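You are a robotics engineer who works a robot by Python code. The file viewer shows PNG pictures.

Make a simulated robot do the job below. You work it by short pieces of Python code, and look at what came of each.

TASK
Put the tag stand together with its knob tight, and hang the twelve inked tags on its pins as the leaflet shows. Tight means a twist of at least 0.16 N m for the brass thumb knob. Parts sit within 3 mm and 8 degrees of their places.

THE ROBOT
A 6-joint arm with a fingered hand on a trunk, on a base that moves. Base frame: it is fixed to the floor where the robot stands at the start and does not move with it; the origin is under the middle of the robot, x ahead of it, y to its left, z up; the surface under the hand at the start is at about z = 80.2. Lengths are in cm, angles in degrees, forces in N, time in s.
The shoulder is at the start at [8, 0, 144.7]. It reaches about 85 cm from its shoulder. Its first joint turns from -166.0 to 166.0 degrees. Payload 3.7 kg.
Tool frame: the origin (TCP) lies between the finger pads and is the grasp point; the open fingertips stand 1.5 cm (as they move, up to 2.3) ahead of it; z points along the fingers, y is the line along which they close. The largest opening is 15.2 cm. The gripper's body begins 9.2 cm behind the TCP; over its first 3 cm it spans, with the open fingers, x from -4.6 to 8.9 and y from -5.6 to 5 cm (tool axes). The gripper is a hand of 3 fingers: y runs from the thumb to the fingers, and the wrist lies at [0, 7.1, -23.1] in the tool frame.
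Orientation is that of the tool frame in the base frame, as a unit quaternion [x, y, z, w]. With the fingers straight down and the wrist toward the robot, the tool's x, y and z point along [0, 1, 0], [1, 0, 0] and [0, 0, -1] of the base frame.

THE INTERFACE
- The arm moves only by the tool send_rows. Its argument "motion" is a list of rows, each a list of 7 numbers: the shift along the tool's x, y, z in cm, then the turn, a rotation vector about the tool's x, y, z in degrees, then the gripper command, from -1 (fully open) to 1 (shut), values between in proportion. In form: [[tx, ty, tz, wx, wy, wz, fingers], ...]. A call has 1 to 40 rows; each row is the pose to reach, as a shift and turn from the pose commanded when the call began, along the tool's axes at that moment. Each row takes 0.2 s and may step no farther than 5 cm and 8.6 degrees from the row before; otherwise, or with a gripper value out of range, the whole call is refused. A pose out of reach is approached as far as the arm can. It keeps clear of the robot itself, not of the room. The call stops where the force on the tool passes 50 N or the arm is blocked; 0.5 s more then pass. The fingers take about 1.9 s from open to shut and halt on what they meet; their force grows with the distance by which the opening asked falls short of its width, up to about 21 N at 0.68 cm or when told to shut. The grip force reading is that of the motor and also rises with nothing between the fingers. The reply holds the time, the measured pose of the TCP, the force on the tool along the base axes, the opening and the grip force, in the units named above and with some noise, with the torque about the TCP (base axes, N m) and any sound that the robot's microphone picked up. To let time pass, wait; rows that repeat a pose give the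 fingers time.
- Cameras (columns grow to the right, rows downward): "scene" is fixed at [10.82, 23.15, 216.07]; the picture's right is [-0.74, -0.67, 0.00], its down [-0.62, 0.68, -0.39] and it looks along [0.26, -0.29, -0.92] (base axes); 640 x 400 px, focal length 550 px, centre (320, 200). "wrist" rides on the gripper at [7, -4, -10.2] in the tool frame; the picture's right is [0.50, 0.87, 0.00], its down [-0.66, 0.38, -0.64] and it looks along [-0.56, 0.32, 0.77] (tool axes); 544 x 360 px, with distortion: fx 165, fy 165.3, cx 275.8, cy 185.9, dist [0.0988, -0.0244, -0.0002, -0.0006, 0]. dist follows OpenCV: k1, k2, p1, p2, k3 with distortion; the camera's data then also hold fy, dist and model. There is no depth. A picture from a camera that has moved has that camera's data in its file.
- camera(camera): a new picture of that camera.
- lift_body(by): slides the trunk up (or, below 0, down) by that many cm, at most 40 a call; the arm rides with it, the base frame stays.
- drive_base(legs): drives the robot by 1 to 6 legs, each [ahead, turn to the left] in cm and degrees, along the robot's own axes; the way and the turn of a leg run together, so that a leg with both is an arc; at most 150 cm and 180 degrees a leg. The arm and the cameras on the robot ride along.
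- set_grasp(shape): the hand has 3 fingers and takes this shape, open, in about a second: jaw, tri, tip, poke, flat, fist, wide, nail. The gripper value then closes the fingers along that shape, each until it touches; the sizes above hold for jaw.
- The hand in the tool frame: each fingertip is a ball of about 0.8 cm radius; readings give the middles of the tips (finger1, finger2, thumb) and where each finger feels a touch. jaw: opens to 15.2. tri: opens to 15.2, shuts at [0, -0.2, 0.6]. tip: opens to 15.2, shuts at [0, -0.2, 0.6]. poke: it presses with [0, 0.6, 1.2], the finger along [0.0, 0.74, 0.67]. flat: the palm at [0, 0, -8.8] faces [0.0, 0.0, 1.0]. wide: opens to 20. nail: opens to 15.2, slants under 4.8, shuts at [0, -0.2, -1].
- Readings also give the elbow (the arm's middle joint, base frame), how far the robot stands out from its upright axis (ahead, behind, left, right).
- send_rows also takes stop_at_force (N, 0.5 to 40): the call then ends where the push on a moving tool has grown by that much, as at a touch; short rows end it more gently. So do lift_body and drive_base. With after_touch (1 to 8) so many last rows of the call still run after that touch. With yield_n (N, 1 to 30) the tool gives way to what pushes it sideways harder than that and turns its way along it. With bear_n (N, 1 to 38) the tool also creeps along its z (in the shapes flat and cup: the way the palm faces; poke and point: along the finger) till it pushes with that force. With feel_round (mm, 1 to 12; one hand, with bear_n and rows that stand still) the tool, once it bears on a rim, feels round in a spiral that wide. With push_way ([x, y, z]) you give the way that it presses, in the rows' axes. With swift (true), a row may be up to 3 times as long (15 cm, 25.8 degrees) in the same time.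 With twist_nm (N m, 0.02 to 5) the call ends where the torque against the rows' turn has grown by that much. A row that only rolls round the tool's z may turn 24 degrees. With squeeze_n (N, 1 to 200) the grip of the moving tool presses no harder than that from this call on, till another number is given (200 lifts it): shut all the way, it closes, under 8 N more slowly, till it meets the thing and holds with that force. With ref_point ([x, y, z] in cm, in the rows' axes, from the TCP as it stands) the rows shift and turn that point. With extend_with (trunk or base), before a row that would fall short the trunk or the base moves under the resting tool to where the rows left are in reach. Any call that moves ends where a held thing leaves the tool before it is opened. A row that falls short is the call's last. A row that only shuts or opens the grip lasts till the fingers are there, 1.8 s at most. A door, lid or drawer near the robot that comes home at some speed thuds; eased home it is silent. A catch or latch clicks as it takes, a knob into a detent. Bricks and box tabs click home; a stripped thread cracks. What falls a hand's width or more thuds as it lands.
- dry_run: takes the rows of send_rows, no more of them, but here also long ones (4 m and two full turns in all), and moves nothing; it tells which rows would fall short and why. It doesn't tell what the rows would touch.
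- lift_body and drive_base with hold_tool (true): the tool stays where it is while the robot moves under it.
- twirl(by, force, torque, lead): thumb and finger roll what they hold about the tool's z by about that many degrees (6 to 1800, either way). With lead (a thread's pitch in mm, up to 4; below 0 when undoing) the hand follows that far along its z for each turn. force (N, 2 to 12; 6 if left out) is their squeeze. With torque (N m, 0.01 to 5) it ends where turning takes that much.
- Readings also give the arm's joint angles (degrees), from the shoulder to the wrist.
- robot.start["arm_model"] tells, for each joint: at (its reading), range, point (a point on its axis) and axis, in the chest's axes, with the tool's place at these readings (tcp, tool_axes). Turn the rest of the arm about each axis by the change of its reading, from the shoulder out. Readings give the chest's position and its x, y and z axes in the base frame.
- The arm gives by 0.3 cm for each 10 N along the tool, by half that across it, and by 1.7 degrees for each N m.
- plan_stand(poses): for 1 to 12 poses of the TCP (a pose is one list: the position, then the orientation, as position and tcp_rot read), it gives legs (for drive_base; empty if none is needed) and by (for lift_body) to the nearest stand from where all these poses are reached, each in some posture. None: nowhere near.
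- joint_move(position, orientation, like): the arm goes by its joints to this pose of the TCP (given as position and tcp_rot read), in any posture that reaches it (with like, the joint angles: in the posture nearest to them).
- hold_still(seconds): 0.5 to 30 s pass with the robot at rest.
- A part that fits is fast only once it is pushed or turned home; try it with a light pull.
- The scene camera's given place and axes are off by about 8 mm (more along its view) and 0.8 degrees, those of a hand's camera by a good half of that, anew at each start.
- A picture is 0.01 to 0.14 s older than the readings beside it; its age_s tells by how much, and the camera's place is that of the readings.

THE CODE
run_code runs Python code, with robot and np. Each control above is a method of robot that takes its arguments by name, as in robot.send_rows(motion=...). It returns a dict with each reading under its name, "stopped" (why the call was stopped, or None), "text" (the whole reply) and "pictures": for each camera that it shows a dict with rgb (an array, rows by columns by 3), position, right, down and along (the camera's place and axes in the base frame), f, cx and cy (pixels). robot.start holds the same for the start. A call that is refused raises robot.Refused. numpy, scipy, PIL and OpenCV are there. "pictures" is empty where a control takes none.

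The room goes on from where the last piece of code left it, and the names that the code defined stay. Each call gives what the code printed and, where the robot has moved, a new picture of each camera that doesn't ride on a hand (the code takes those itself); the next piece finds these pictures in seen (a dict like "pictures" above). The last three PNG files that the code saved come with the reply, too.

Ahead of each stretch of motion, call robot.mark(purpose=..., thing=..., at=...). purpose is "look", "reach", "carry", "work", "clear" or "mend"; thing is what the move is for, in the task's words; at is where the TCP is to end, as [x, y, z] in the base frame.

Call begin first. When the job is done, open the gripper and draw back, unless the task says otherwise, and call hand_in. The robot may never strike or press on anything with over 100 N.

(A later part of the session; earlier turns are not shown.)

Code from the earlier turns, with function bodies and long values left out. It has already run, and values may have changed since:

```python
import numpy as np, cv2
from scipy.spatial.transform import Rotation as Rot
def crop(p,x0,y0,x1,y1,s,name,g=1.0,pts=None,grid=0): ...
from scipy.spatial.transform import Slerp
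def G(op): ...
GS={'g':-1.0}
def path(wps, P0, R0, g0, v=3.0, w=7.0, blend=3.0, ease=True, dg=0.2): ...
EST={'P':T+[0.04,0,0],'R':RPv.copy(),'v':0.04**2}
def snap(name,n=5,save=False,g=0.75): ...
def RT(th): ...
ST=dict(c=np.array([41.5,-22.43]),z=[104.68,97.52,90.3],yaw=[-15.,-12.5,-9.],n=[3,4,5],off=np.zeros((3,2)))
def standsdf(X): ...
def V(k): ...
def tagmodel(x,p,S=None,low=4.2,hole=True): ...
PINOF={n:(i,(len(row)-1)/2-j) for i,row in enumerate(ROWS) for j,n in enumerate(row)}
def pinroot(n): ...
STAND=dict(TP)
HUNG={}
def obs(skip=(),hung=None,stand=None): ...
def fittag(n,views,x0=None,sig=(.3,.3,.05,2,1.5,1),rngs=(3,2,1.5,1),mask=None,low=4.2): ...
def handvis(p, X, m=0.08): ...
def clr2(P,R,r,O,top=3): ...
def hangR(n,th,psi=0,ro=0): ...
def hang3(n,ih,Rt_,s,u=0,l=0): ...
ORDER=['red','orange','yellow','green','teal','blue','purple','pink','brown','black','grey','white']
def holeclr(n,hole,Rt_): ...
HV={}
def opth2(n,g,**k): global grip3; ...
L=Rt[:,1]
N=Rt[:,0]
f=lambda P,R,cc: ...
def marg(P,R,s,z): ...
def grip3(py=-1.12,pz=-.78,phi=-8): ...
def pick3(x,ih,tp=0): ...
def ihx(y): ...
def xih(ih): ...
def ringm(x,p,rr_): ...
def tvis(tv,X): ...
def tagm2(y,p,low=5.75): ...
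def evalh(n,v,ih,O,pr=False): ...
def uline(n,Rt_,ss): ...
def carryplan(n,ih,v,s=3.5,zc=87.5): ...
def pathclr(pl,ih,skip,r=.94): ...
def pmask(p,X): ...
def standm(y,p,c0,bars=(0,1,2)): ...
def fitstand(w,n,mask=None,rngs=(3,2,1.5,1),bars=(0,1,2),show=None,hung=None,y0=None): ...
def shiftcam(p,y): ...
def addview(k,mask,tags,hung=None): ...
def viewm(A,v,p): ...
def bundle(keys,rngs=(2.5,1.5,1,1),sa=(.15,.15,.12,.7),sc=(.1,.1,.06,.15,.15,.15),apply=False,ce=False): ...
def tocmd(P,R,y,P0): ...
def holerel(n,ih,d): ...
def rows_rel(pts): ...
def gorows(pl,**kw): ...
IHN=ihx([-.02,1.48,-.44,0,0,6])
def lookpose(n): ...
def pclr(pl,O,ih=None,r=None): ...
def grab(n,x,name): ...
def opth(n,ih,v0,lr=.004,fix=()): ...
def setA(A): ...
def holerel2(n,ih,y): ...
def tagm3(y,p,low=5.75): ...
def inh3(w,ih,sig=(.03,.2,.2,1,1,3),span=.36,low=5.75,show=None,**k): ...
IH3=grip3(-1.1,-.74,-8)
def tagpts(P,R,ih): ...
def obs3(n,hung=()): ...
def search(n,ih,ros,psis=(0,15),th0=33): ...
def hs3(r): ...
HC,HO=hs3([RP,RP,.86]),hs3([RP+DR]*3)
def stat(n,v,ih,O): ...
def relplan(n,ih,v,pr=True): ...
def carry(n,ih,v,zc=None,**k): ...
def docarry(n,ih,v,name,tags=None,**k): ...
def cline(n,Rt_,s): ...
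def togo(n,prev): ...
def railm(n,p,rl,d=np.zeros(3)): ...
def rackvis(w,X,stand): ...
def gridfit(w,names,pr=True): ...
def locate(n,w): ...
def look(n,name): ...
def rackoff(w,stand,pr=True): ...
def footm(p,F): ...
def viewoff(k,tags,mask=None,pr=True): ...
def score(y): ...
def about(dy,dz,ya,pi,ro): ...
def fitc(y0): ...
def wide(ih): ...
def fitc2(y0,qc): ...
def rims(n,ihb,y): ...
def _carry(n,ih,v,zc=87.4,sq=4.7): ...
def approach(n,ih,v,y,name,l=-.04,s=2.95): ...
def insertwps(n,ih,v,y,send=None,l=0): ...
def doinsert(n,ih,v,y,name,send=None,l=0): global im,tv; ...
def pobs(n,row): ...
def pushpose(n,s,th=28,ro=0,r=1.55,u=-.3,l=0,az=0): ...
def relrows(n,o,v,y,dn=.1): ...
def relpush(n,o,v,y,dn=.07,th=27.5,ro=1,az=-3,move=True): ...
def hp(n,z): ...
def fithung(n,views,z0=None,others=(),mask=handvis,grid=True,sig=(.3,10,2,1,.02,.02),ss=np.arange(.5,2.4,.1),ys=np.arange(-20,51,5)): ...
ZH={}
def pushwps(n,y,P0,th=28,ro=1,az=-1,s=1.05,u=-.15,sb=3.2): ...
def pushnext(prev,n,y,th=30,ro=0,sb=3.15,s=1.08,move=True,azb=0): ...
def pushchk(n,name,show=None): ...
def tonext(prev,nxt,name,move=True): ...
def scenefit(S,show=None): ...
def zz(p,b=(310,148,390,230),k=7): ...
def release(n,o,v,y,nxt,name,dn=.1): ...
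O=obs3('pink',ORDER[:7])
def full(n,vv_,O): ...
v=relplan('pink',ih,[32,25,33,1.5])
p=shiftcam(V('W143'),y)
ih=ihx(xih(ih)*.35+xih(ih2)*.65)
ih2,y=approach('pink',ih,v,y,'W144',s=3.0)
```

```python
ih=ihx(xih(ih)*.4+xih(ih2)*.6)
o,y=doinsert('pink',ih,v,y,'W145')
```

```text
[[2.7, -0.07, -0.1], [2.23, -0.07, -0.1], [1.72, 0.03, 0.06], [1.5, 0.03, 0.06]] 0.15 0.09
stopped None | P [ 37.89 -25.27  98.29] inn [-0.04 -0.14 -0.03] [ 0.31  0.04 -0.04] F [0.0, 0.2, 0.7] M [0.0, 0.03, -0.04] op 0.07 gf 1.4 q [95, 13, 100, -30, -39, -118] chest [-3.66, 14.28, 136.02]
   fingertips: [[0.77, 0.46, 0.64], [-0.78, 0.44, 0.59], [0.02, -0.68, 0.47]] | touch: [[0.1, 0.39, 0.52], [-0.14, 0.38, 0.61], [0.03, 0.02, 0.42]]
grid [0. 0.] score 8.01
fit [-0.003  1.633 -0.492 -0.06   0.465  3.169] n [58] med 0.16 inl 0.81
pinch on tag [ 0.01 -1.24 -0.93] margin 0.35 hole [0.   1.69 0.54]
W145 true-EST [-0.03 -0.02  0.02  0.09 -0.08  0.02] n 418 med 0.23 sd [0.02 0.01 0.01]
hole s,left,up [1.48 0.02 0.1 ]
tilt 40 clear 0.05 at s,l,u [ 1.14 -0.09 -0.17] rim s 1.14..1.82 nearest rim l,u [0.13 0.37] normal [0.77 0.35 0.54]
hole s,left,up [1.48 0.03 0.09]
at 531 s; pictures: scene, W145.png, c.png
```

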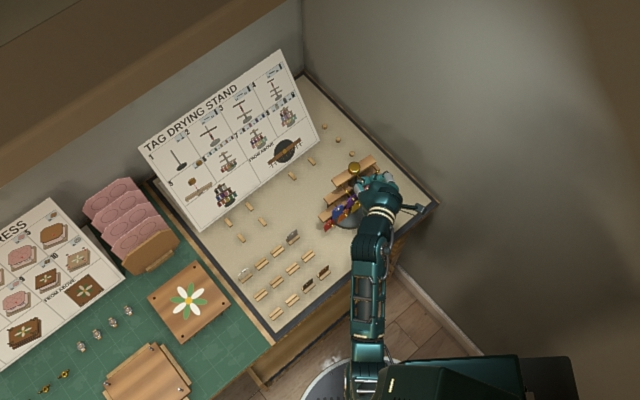

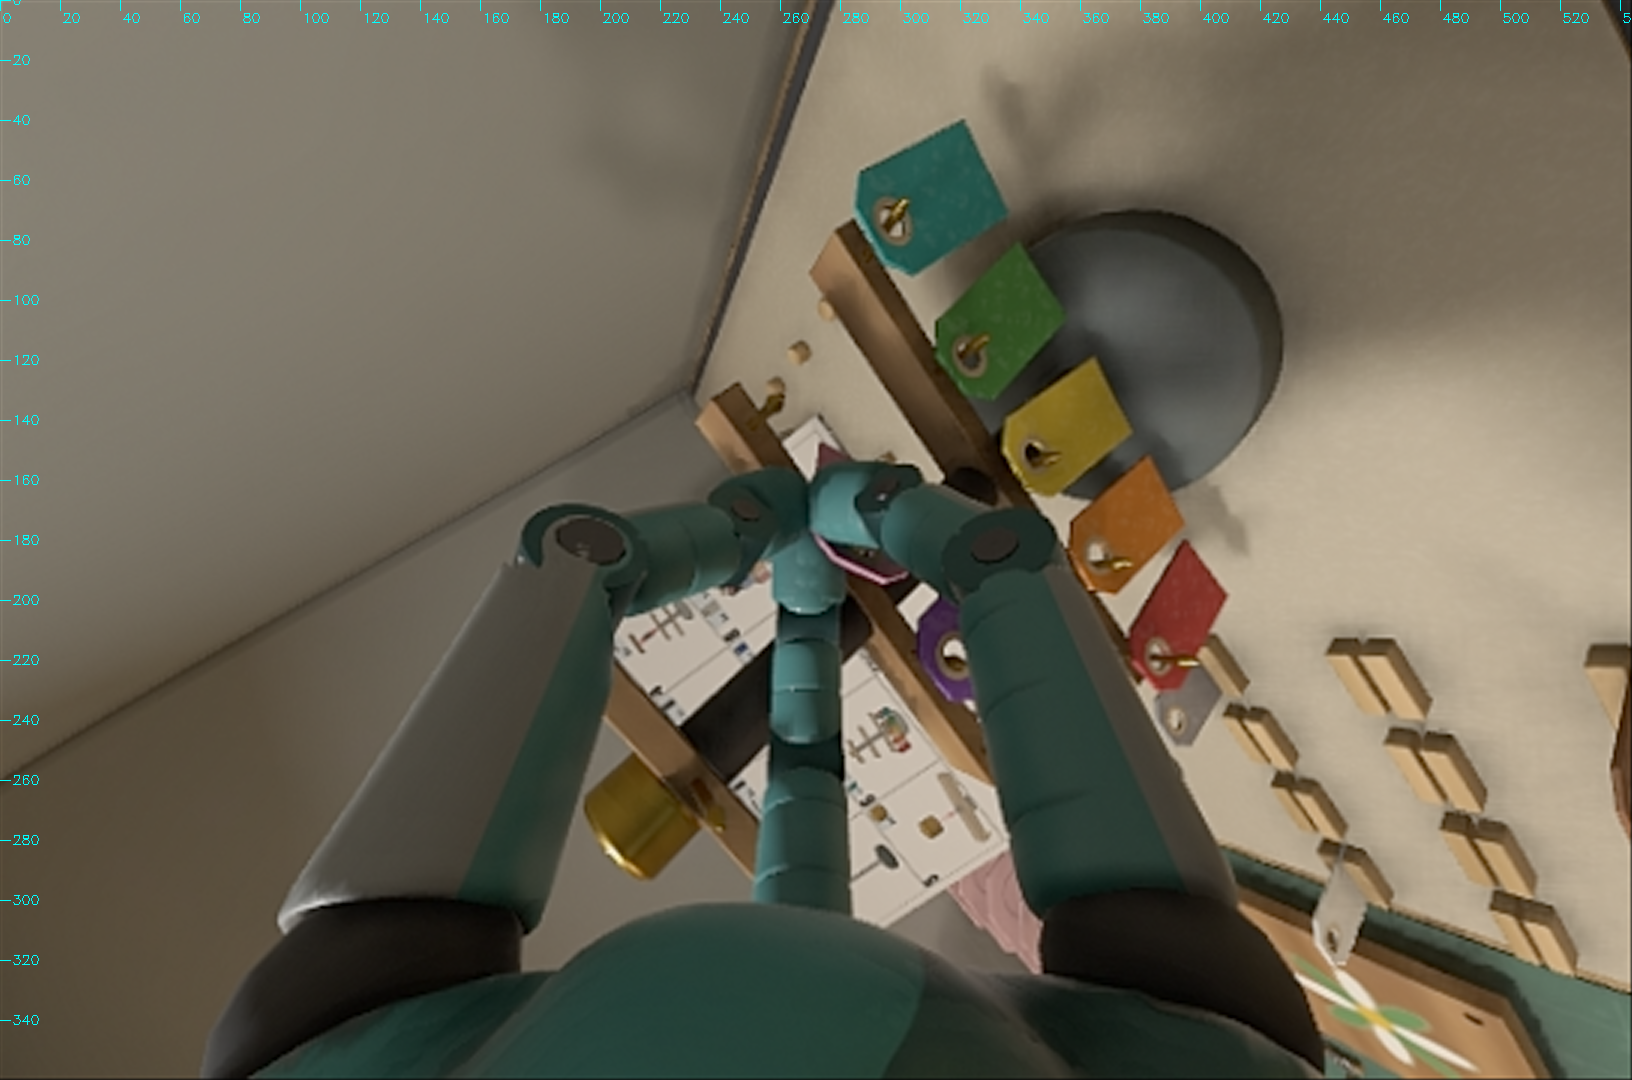

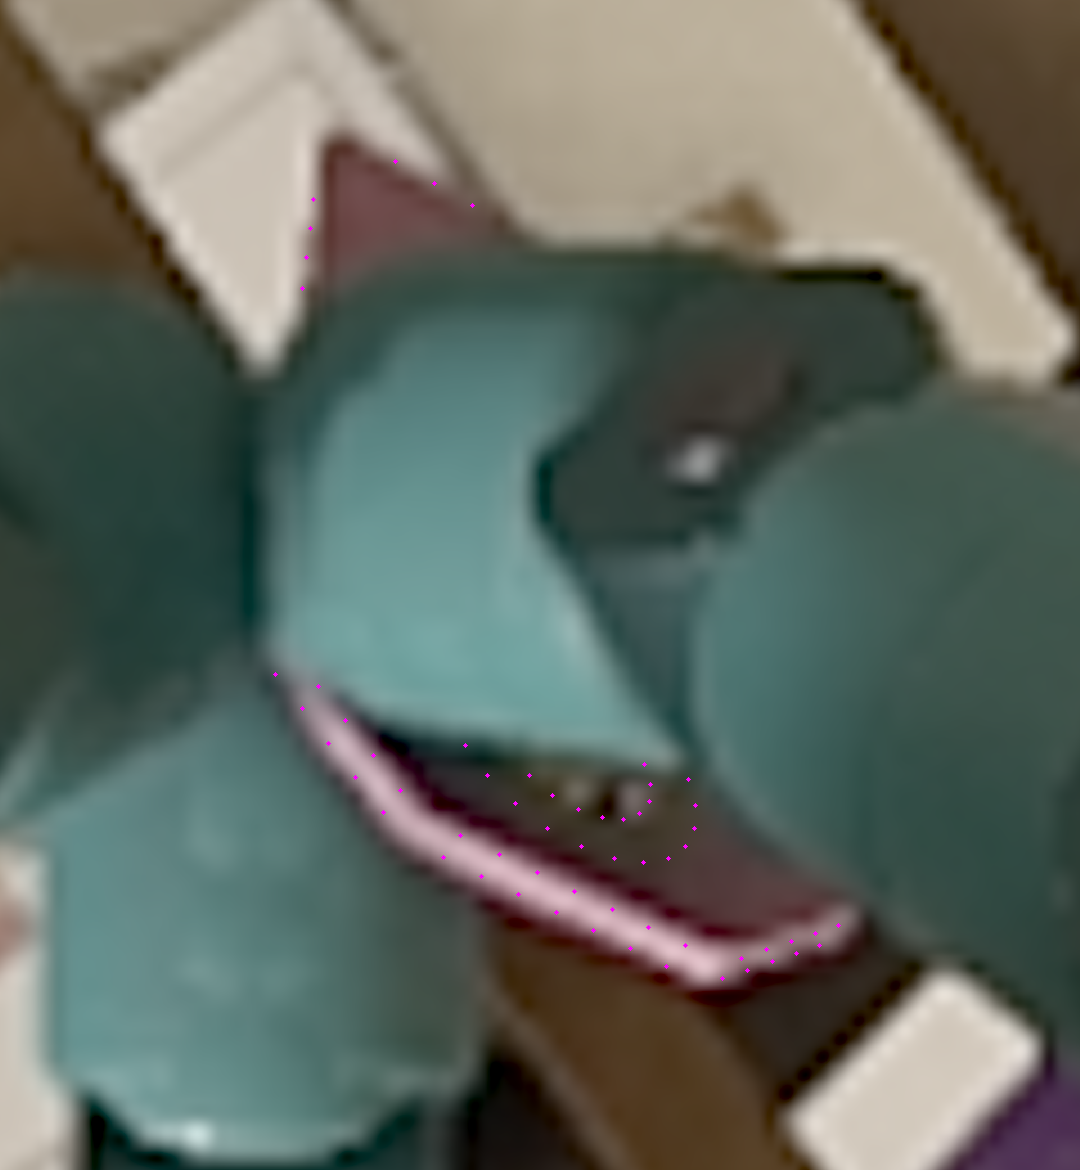

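```python
def togo(n,prev,bk=1.6):
    Pl,Rp=lookpose(n); P0,R0=EST['P'].copy(),EST['R'].copy(); Rb=pinroot(prev)[1]; i,k=PINOF[prev]
    sl=Slerp([0,1],Rot.from_matrix([R0,Rp])); kk=(ST['n'][i]-1)/2-k+(2-i)*.3; Pb=P0-Rb[:,0]*(2.6+.4*min(kk,2))+[0,0,.35]
    Pc=Pb-Rb[:,0]*bk+Rb[:,1]*(4.39*kk+5); Pc[2]=max(92.4,Pb[2]-.3*np.linalg.norm(Pc-Pb))
    fr=np.linalg.norm(Pc-Pb)/(np.linalg.norm(Pc-Pb)+np.linalg.norm(Pl-Pc))
    return [(Pb,R0,None),(Pc,sl(fr*.85).as_matrix(),G(1.5)),(Pl+[0,0,2.2],Rp,G(1.5)),(Pl,Rp,None)],[1.0,3.5,4,1.1]
xn=release('pink',o,v,y,'brown','W146',dn=.1)
```

```text
release ['stand 0.14', 'stand 0.11', 'p_grey 0.24', 'p_grey 0.17', 'p_grey 0.12']
hand 0.32:pins/f2 0.40:pins/f2 0.80:pins/f2 1.50:pins/f2 1.74:pink/f2 1.69:pins/f2 1.68:pins/f2 2.49:blue/f2 3.90:pins/thumb 5.05:blue/thumb 3.92:brown/f1 2.70:brown/f1 1.74:brown/f1 1.12:brown/f2 0.92:brown/f2
ik ok True q5 [-40, -40, -46, -62, -79, -91, -94, -92] q3 [101, 104, 109, 114, 114, 107, 101, 100]
stopped None | P [ 35.62 -24.89  99.39] inn [ 0.09 -0.09 -0.04] [ 0.08 -0.1   0.07] F [0.0, -0.2, 0.1] M [0.02, 0.01, 0.01] op 0.93 gf 0.1 q [97, 11, 105, -25, -41, -123] chest [-3.7, 14.3, 136.02]
   fingertips: [[1.25, 0.71, 0.57], [-1.09, 0.73, 0.62], [-0.03, -1.25, 0.61]]
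stopped None | P [34.1  -5.66 88.69] inn [-0.06 -0.12 -0.01] [-0.1   0.05  0.16] F [-0.1, 0.8, 0.1] M [0.03, 0.0, 0.03] op 1.43 gf 0.1 q [70, 13, 100, -45, -93, -118] chest [-3.65, 14.28, 136.02]
   fingertips: [[1.45, 0.72, 0.67], [-1.3, 0.8, 0.63], [-0.07, -1.56, 0.58]]
rack true-EST [-0.02 -0.03  0.01 -0.03 -0.06  0.1 ] n 166 med 0.19
by rack [34.34 -4.44 86.84]
fit [34.363 -4.424 86.844 -7.692  0.01  -0.057] n [19] med 0.03 inl 1.0
at 535 s; pictures: scene, W146.png, s.png
```

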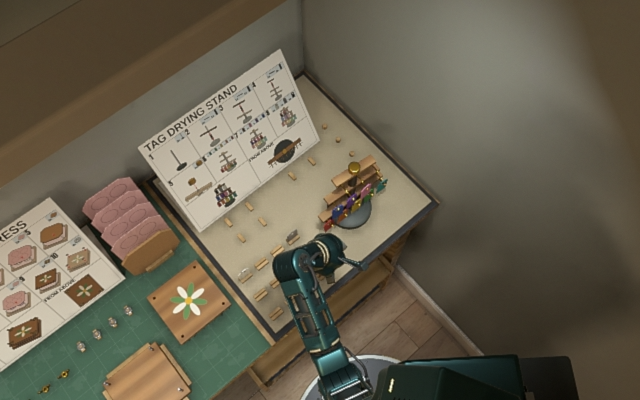

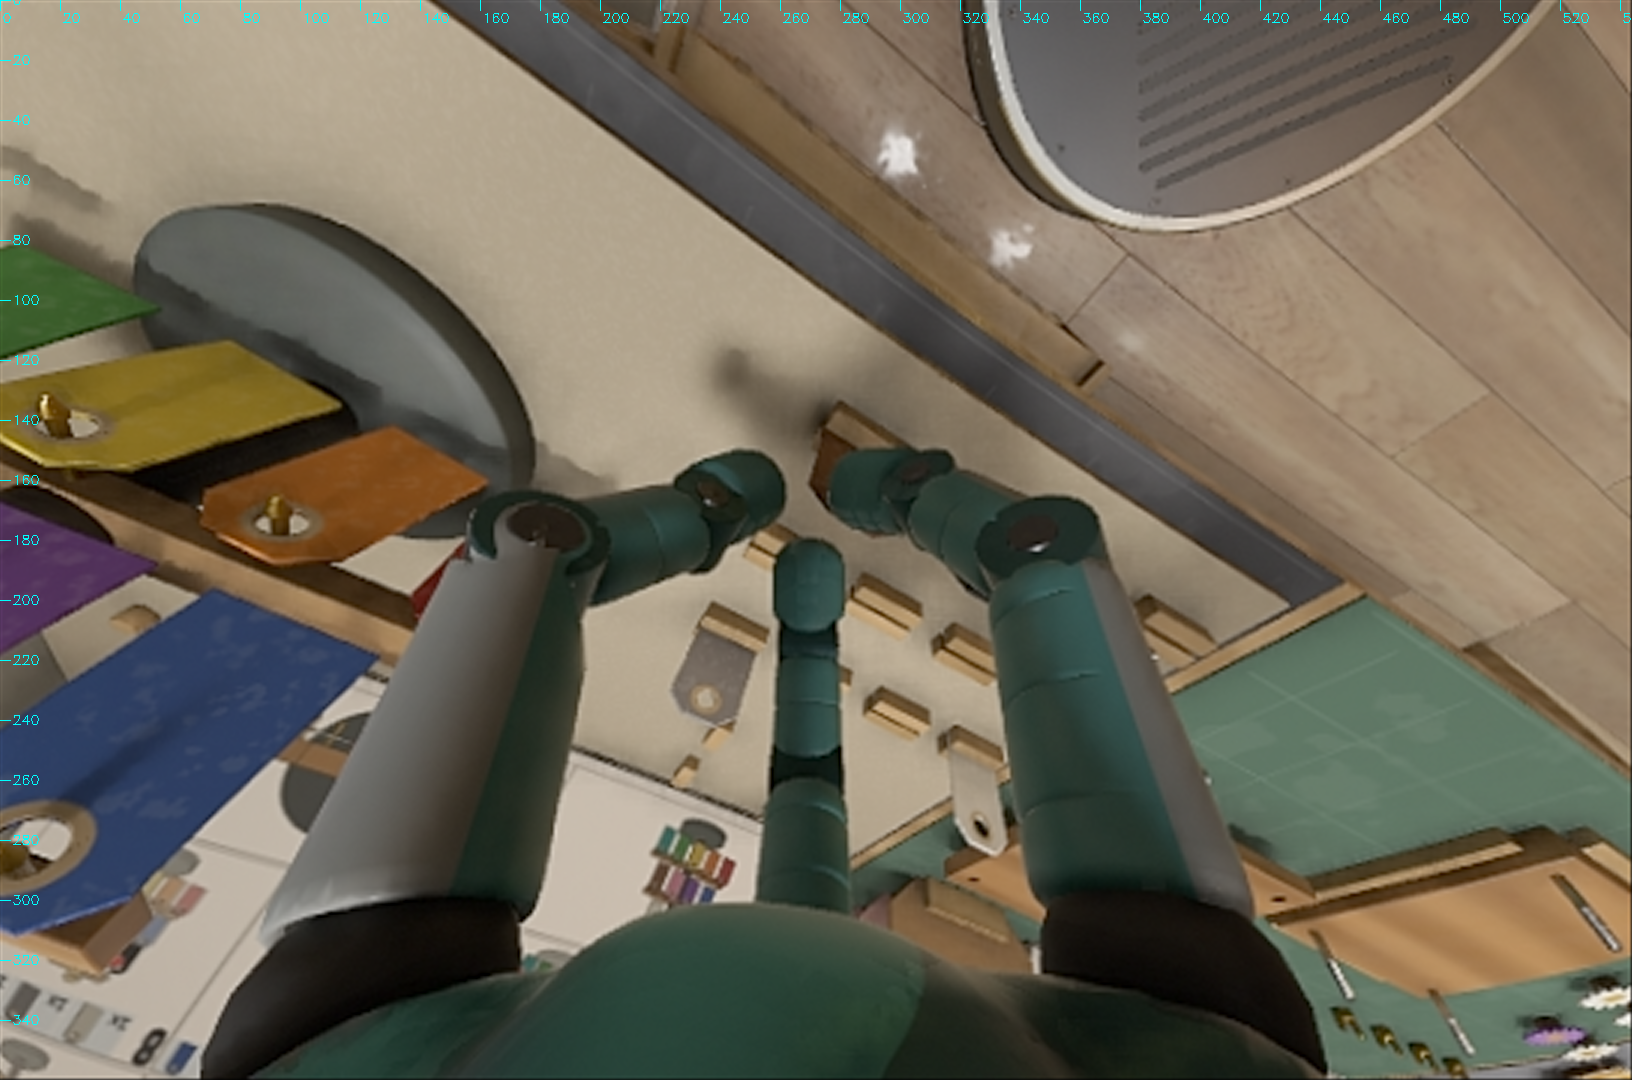

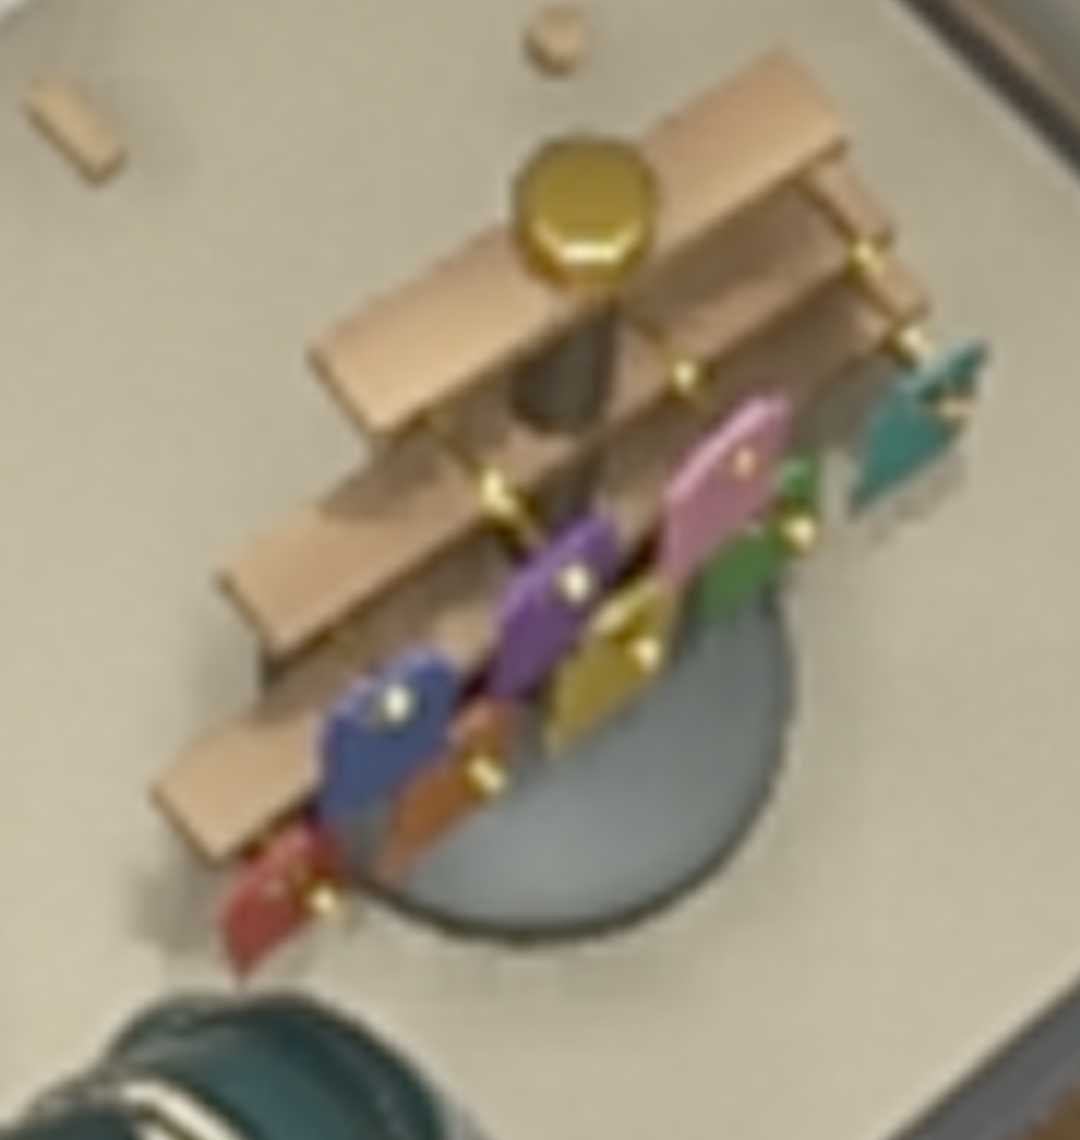

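```python
def grab(n,x,name,off=-.03):
    x=x.copy(); x[3]=-7.66; x[4:]=0
    Pp,Rp=pick3(x,IH3,1); Pp=Pp+L*off; O=obs(stand={**STAND,n:x}); print('room',clr2(Pp+L*.28,Rp,1.5,O),clr2(Pp,Rp,1.05,O,5)[2:])
    pl=path([(Pp+L*.42+[0,0,.7],Rp,None),(Pp+L*.28,Rp,None)],EST['P'],EST['R'],GS['g'],[.8,.5],7,1,True,.2)
    pl+=[(Pp+L*.1,Rp,G(1.15)),(Pp,Rp,G(1.1))]
    r=gorows(pl); w=snap(name+'a',5); yr=rackoff(w,STAND); x0=STAND[n].copy(); x0[:3]=tocmd(x0[:3],np.eye(3),yr,EST['P'])[0]; x0[:2]=(x0[:2]+x[:2])/2
    x=fittag(n,[w],x0=x0,mask=handvis,sig=(.1,.1,.02,.5,.7,.5),rngs=(1.5,1,1)); x[3:]=[-7.66,0,0]
    Pp=pick3(x,IH3,1)[0]+L*off; d=np.c_[N,L,[0,0,1]].T@(Pp-EST['P']); print('pick - here',np.round(d,2))
    if np.abs(d).max()>.35: crop(w,255,140,315,205,18,'c.png',g=.6,pts=tagmodel(x,w)[0]); print('NOT CLOSED'); return None
    r=gorows([(Pp,Rp,G(1.0)),(Pp,Rp,G(.7)),(Pp,Rp,G(.4)),(Pp,Rp,G(.4)),(Pp,Rp,G(.4))],squeeze_n=3.0)
    if r['grasp_force']<1.2: r=gorows([(EST['P'].copy(),EST['R'].copy(),G(.04))]*3,squeeze_n=1.7)
    w=snap(name,5); return inh3(w,IHN,low=4.3,show='c.png',rngs=(3,2,1.5,1,1))
ih=grab('brown',xn,'W147')
if ih is not None: SG=search('brown',ih,(-5,15,25,32,40),(3,20),25)
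```

```text
room [(0.42, 'brown/f1'), (2.83, 'rails/f1'), (3.27, 'black/f1')] [(3.49, 'black/f1'), (4.1, 'table/f1'), (5.59, 'pins/thumb')]
stopped None | P [34.16 -5.94 86.69] inn [0.04 0.05 0.01] [-0.18 -0.04  0.09] F [-0.4, 0.3, -0.1] M [-0.03, 0.02, 0.01] op 1.17 gf 0.1 q [70, 12, 97, -45, -90, -115] chest [-3.65, 14.28, 136.02]
   fingertips: [[1.24, 0.69, 0.64], [-1.14, 0.72, 0.62], [-0.06, -1.3, 0.61]]
rack true-EST [-0.07 -0.01  0.03 -0.07 -0.18  0.17] n 173 med 0.17
fit [34.411 -4.436 86.823 -7.648 -0.057 -0.172] n [34] med 0.07 inl 1.0
pick - here [ 0.04 -0.03 -0.03]
stopped None | P [34.21 -5.95 86.63] inn [ 0.04  0.08 -0.11] [-0.14 -0.02  0.07] F [0.4, -0.4, 0.4] M [0.01, -0.03, 0.01] op 0.35 gf 0.1 q [70, 12, 97, -45, -90, -115] chest [-3.66, 14.28, 136.02]
   mean force: [0.1, -0.03, 0.27] | fingertips: [[0.9, 0.54, 0.65], [-0.94, 0.49, 0.55], [-0.09, -1.0, 0.65]]
stopped None | P [34.22 -5.93 86.61] inn [ 0.03  0.05 -0.07] [-0.02  0.04  0.04] F [0.1, 0.0, 0.0] M [-0.01, -0.01, 0.01] op 0.08 gf 1.7 q [70, 12, 97, -45, -90, -115] chest [-3.67, 14.29, 136.02]
   mean force: [-0.09, 0.46, 0.61] | fingertips: [[0.72, 0.34, 0.58], [-0.76, 0.4, 0.56], [-0.05, -0.89, 0.62]] | touch: [[0.04, 0.25, 0.63], [-0.08, 0.36, 0.62], [0.06, -0.1, 0.48]]
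grid [-0.   -0.08] score 5.14
fit [-0.02   1.517 -0.518  0.407 -0.138  5.312] n [50] med 0.2 inl 0.9
pinch on tag [-0.03 -1.16 -0.91] margin 0.39 hole [-0.02  1.61  0.51]
brown [44.48  0.95 -5.    1.47] tilt 44 [('hole', 0.09), ('head', 0.11), ('own', 0.11), ('stand', 0.12), ('p_white', 0.34)] [[108, 28, 84, 2, -55, -125]]
brown [ 9.48 35.9  15.    1.81] tilt 37 [('own', -0.23), ('p_white', -0.21), ('stand', -0.2), ('head', -0.19), ('hole', 0.14)] [[99, 32, 84, -6, -55, -162]]
brown [21.77 21.41 25.    1.6 ] tilt 30 [('stand', 0.06), ('head', 0.07), ('p_white', 0.08), ('hole', 0.18), ('own', 0.18)] [[96, 23, 90, -28, -47, -130]]
brown [27.99 24.98 32.    1.48] tilt 37 [('hole', 0.14), ('own', 0.14), ('head', 0.14), ('stand', 0.15), ('p_white', 0.64)] [[98, 19, 92, -31, -36, -122]]
brown [24.07 29.73 40.    1.46] tilt 38 [('hole', 0.14), ('own', 0.16), ('head', 0.16), ('stand', 0.17), ('p_grey', 0.25)] [[96, 16, 91, -42, -28, -116]]
at 540 s; pictures: scene, c.png
```

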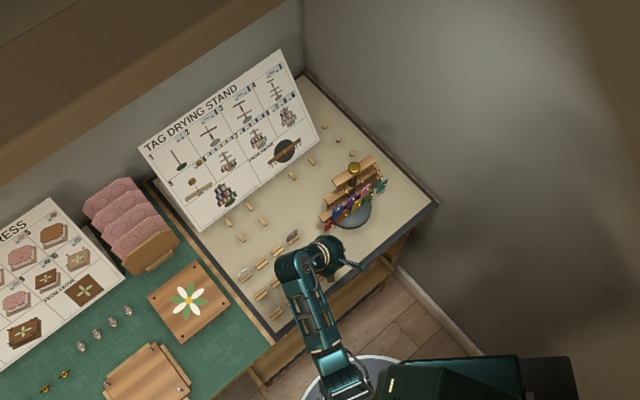

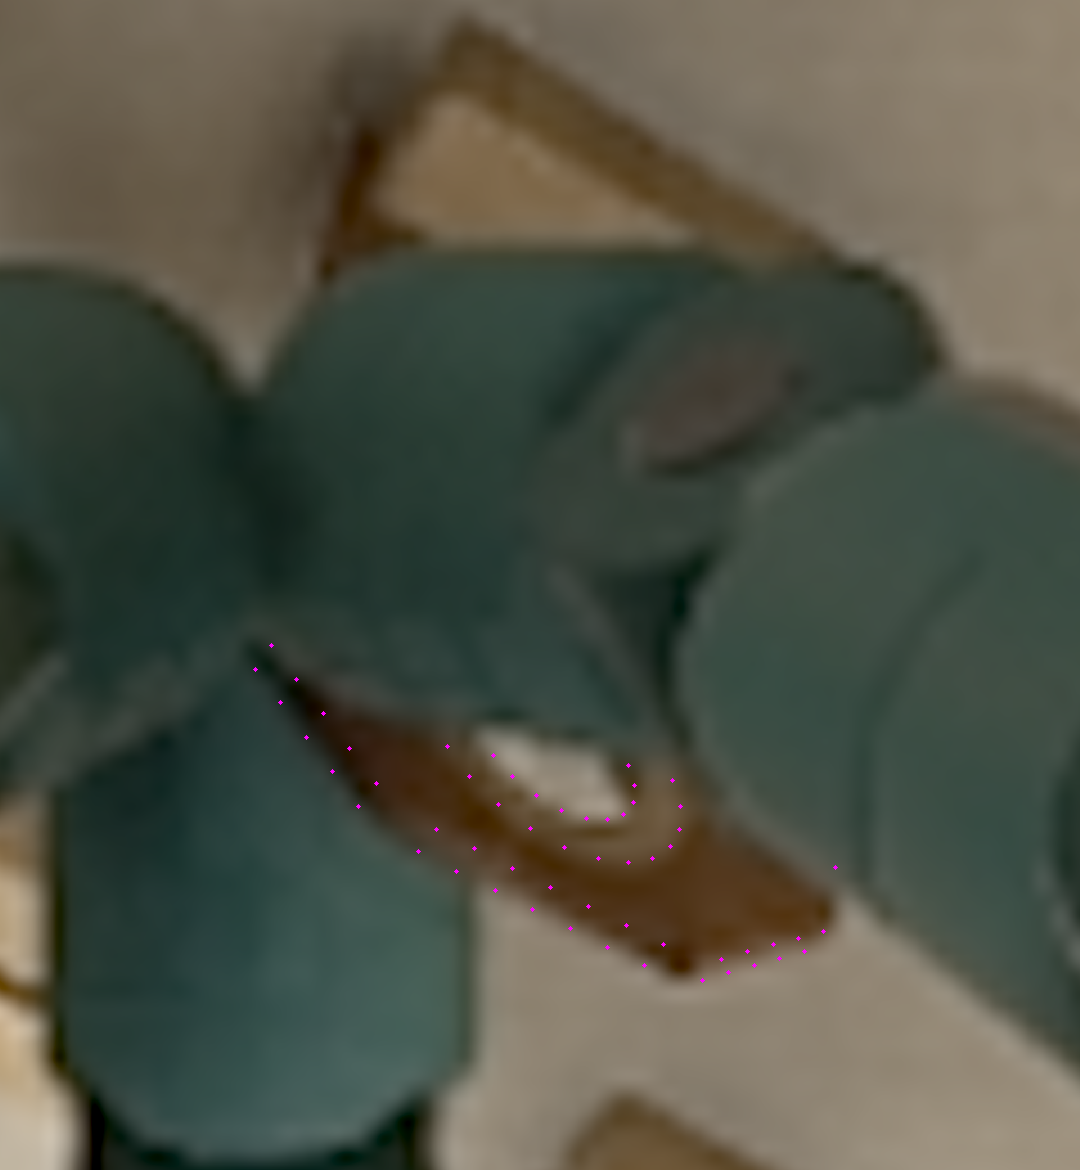

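```python
O=obs3('brown',ORDER[:8]); O.pop('wall')
for vv_ in([28,25,32,1.48],[26,24,30,1.51],[24.5,23.5,28,1.53],[24,26,33,1.51]): full('brown',vv_,O)
v=relplan('brown',ih,[26,24,30,1.51]); HV['brown']=v
ih2,y=docarry('brown',ih,v,'W148')
```

```text
[28.0, 25.0, 32.0, 1.48] tilt 37 rim 0.15 0.15 0.10 [('hole', 0.14), ('own', 0.14), ('stand', 0.15), ('head', 0.15), ('p_white', 0.64), ('T_stand', 0.65)] at [-0.8 -0.7  1. ]
[26.0, 24.0, 30.0, 1.51] tilt 35 rim 0.16 0.16 0.12 [('stand', 0.11), ('head', 0.13), ('hole', 0.15), ('own', 0.16), ('p_white', 0.49), ('p_grey', 0.72)] at [-0.8 -0.7  1. ]
[24.5, 23.5, 28.0, 1.53] tilt 33 rim 0.16 0.17 0.12 [('stand', 0.07), ('head', 0.12), ('hole', 0.16), ('own', 0.18), ('p_white', 0.3), ('p_grey', 0.79)] at [-0.7 -0.7  0.9]
[24.0, 26.0, 33.0, 1.51] tilt 35 rim 0.16 0.16 0.12 [('stand', 0.11), ('head', 0.13), ('hole', 0.15), ('own', 0.18), ('p_grey', 0.35), ('T_stand', 0.7)] at [-0.7 -0.6  1. ]
d1 [-0.31 -0.    0.31] d2 [-0.13  0.    0.73] ['stand 0.30', 'stand 0.31', 'stand 0.17', 'p_white 0.41'] [0.39 0.39 0.2  0.42]
hand 3.03:rails/f1 3.72:rails/f1 4.50:black/f2 5.76:black/f2 7.31:blue/thumb 7.27:blue/thumb 6.64:pins/thumb 5.88:pins/thumb 5.05:blue/f2 4.08:pins/f2 3.41:pins/f2 3.46:purple/f2 3.43:pink/f2 3.42:pins/f2 3.17:pins/f2 2.58:pins/f2 1.75:pins/f2 1.19:pins/f2 0.99:pins/f2
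tag -0.64:rails -0.32:rails 1.11:rails 2.43:black 3.29:black 4.76:black 5.86:pins 4.46:pins 3.72:pins 3.53:pins 3.32:purple 2.84:pink 2.88:pink 3.47:pink 3.50:pins 3.28:pins 2.53:pins 2.03:pins 1.85:pins
ik ok True q5 [-89, -92, -95, -84, -68, -57, -49, -41, -40, -40] q3 [96, 100, 110, 116, 118, 115, 110, 103, 99, 97]
stopped None | P [ 33.83 -28.88  98.23] inn [-0.15  0.02 -0.03] [ 0.23 -0.29 -0.39] F [-0.3, -0.3, -0.2] M [0.0, 0.01, -0.04] op 0.02 gf 1.4 q [100, 16, 98, -24, -41, -130] chest [-3.66, 14.28, 136.02]
   fingertips: [[0.72, 0.34, 0.58], [-0.76, 0.4, 0.56], [-0.05, -0.89, 0.62]] | touch: [[0.02, 0.28, 0.63], [-0.14, 0.43, 0.56], -]
grid [0.   0.04] score 6.83
fit [-0.023  1.514 -0.491  0.643  0.486  5.53 ] n [57] med 0.22 inl 0.79
pinch on tag [-0.03 -1.15 -0.88] margin 0.37 hole [-0.01  1.61  0.53]
W148 true-EST [ 0.02 -0.07  0.02  0.11 -0.03 -0.11] n 264 med 0.22 sd [0.03 0.01 0.01]
hole s,left,up [ 4.78 -0.08  0.03]
at 544 s; pictures: scene, W148.png, c.png
```

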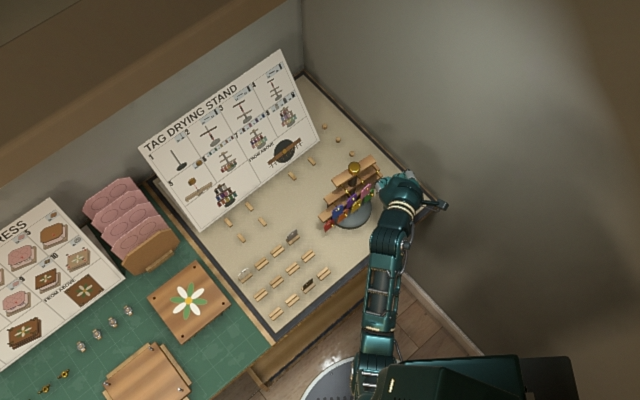

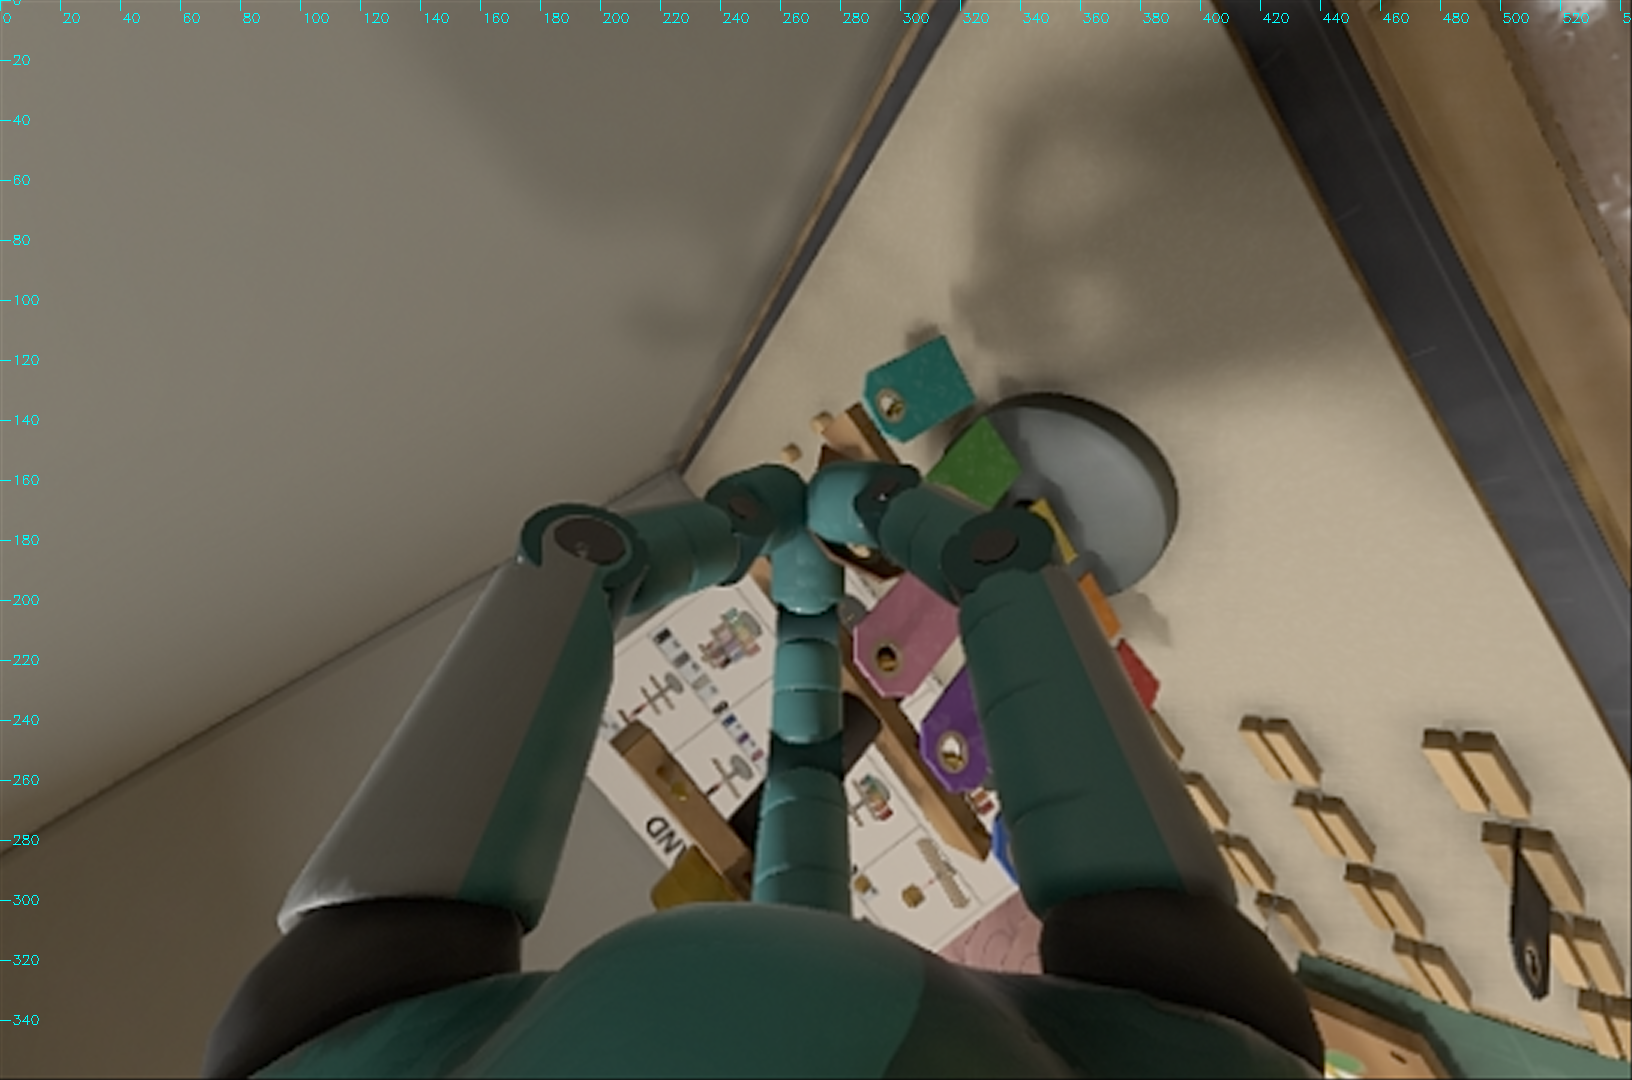

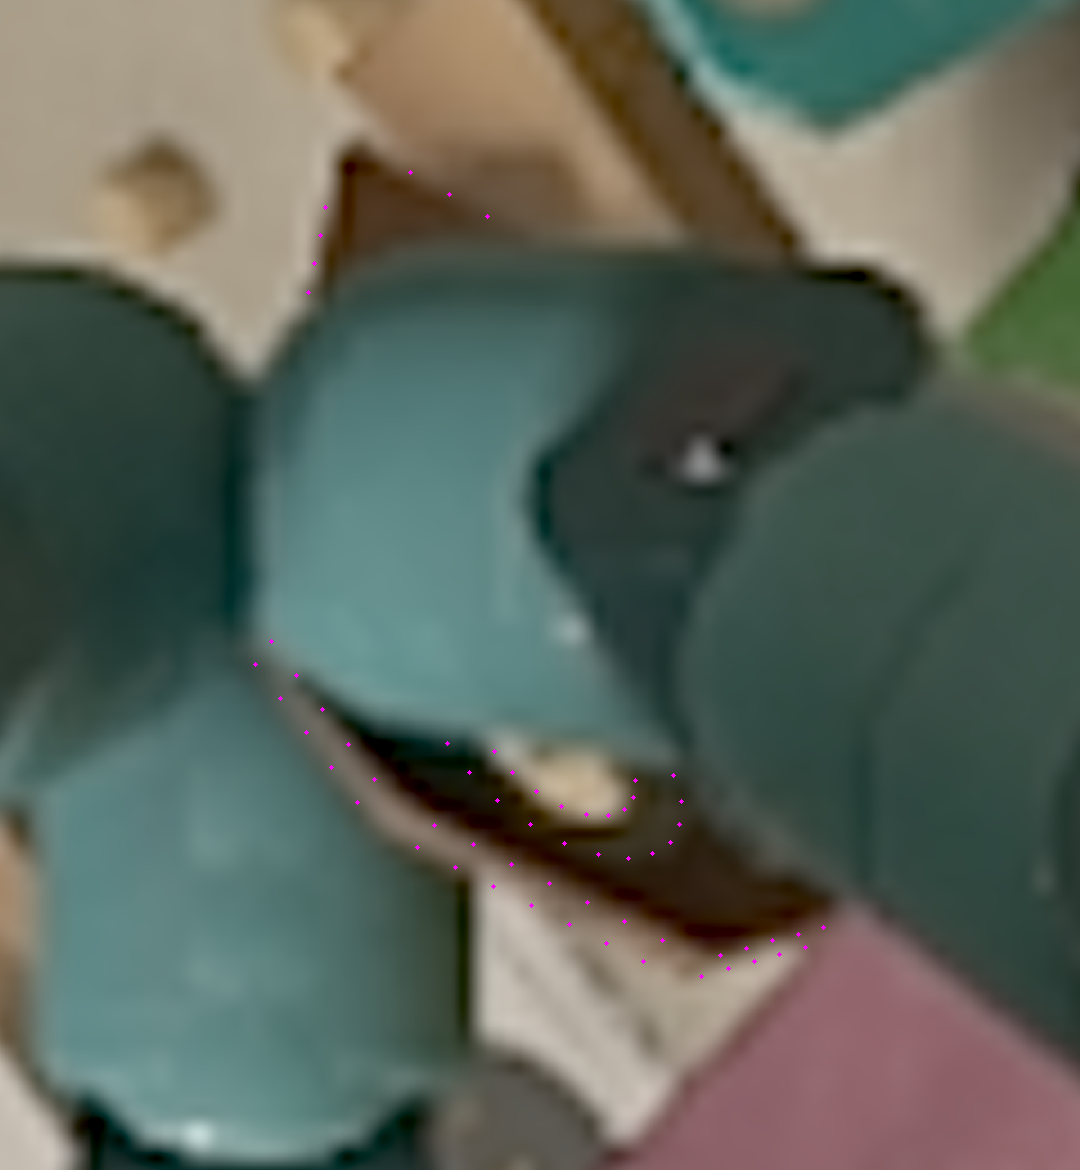

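```python
A,_=bundle(['W136','W143','W144','W145','W148']); setA(A); y=viewoff('W148',list(STAND)); p=shiftcam(V('W148'),y)
for m,z0 in(('teal',[1.3,0,0,0,0,0]),('pink',[1.75,15,0,0,0,0]),('purple',[1.7,7,0,0,0,0])):
    print(m,end=' '); ZH[m]=fithung(m,[p],z0=z0,others=[HUNG[k] for k in ORDER[:8] if k!=m],sig=(.3,10,3,5,.15,.1),mask=pmask)
ih=ihx(xih(ih)*.5+xih(ih2)*.5); holerel2('brown',ih,y)
ih2,y=approach('brown',ih,v,y,'W149',s=3.0)
```

```text
[[ 41.42 -22.5  104.66 -13.67]
 [ 41.4  -22.5   97.47 -11.52]
 [ 41.36 -22.57  90.3   -8.35]] 
sd [[0.03 0.03 0.02 0.39]
 [0.02 0.02 0.02 0.14]
 [0.02 0.02 0.03 0.13]] cal [ 0.  0. -0. -0.  0.  0.]
W136 [ 0.01  0.04 -0.01 -0.2   0.03 -0.06] 225 0.17
W143 [ 0.07 -0.04 -0.   -0.17  0.09  0.07] 229 0.16
W144 [-0.02 -0.05  0.   -0.29  0.03 -0.09] 212 0.17
W145 [-0.   -0.02  0.03  0.01 -0.02  0.1 ] 200 0.17
W148 [ 0.08 -0.05  0.02  0.07 -0.02 -0.03] 114 0.17
W148 true-EST [ 0.02 -0.07  0.03  0.1  -0.01 -0.11] n 261 med 0.2 sd [0.03 0.02 0.01]
teal fit [ 1.55  -1.298  0.87   5.361 -0.216 -0.046] n [70] med 0.17 inl 0.73
pink fit [ 1.664  7.318 -2.186 -1.236  0.136 -0.053] n [46] med 0.13 inl 0.89
purple fit [ 1.706  3.733 -2.828  0.385  0.069 -0.01 ] n [48] med 0.19 inl 0.85
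hole s,left,up [ 4.85 -0.06  0.07]
stopped None | P [ 35.67 -29.28  98.1 ] inn [ 0.06 -0.02  0.03] [-0.13  0.17 -0.04] F [0.5, 0.3, -0.2] M [0.0, 0.01, 0.01] op 0.02 gf 2.4 q [99, 18, 95, -27, -39, -127] chest [-3.65, 14.28, 136.02]
   fingertips: [[0.72, 0.34, 0.58], [-0.76, 0.4, 0.56], [-0.05, -0.89, 0.62]] | touch: [[0.04, 0.27, 0.56], [-0.12, 0.34, 0.59], -]
grid [0.04 0.04] score 7.19
fit [-0.022  1.531 -0.494  0.649  0.606  5.298] n [58] med 0.26 inl 0.72
pinch on tag [-0.02 -1.17 -0.89] margin 0.37 hole [-0.01  1.63  0.53]
W149 true-EST [-0.01 -0.11 -0.03 -0.1   0.01  0.04] n 245 med 0.18 sd [0.03 0.01 0.01]
hole s,left,up [ 3.   -0.13 -0.15]
want [-0.06 -0.08]
at 546 s; pictures: scene, c.png
```

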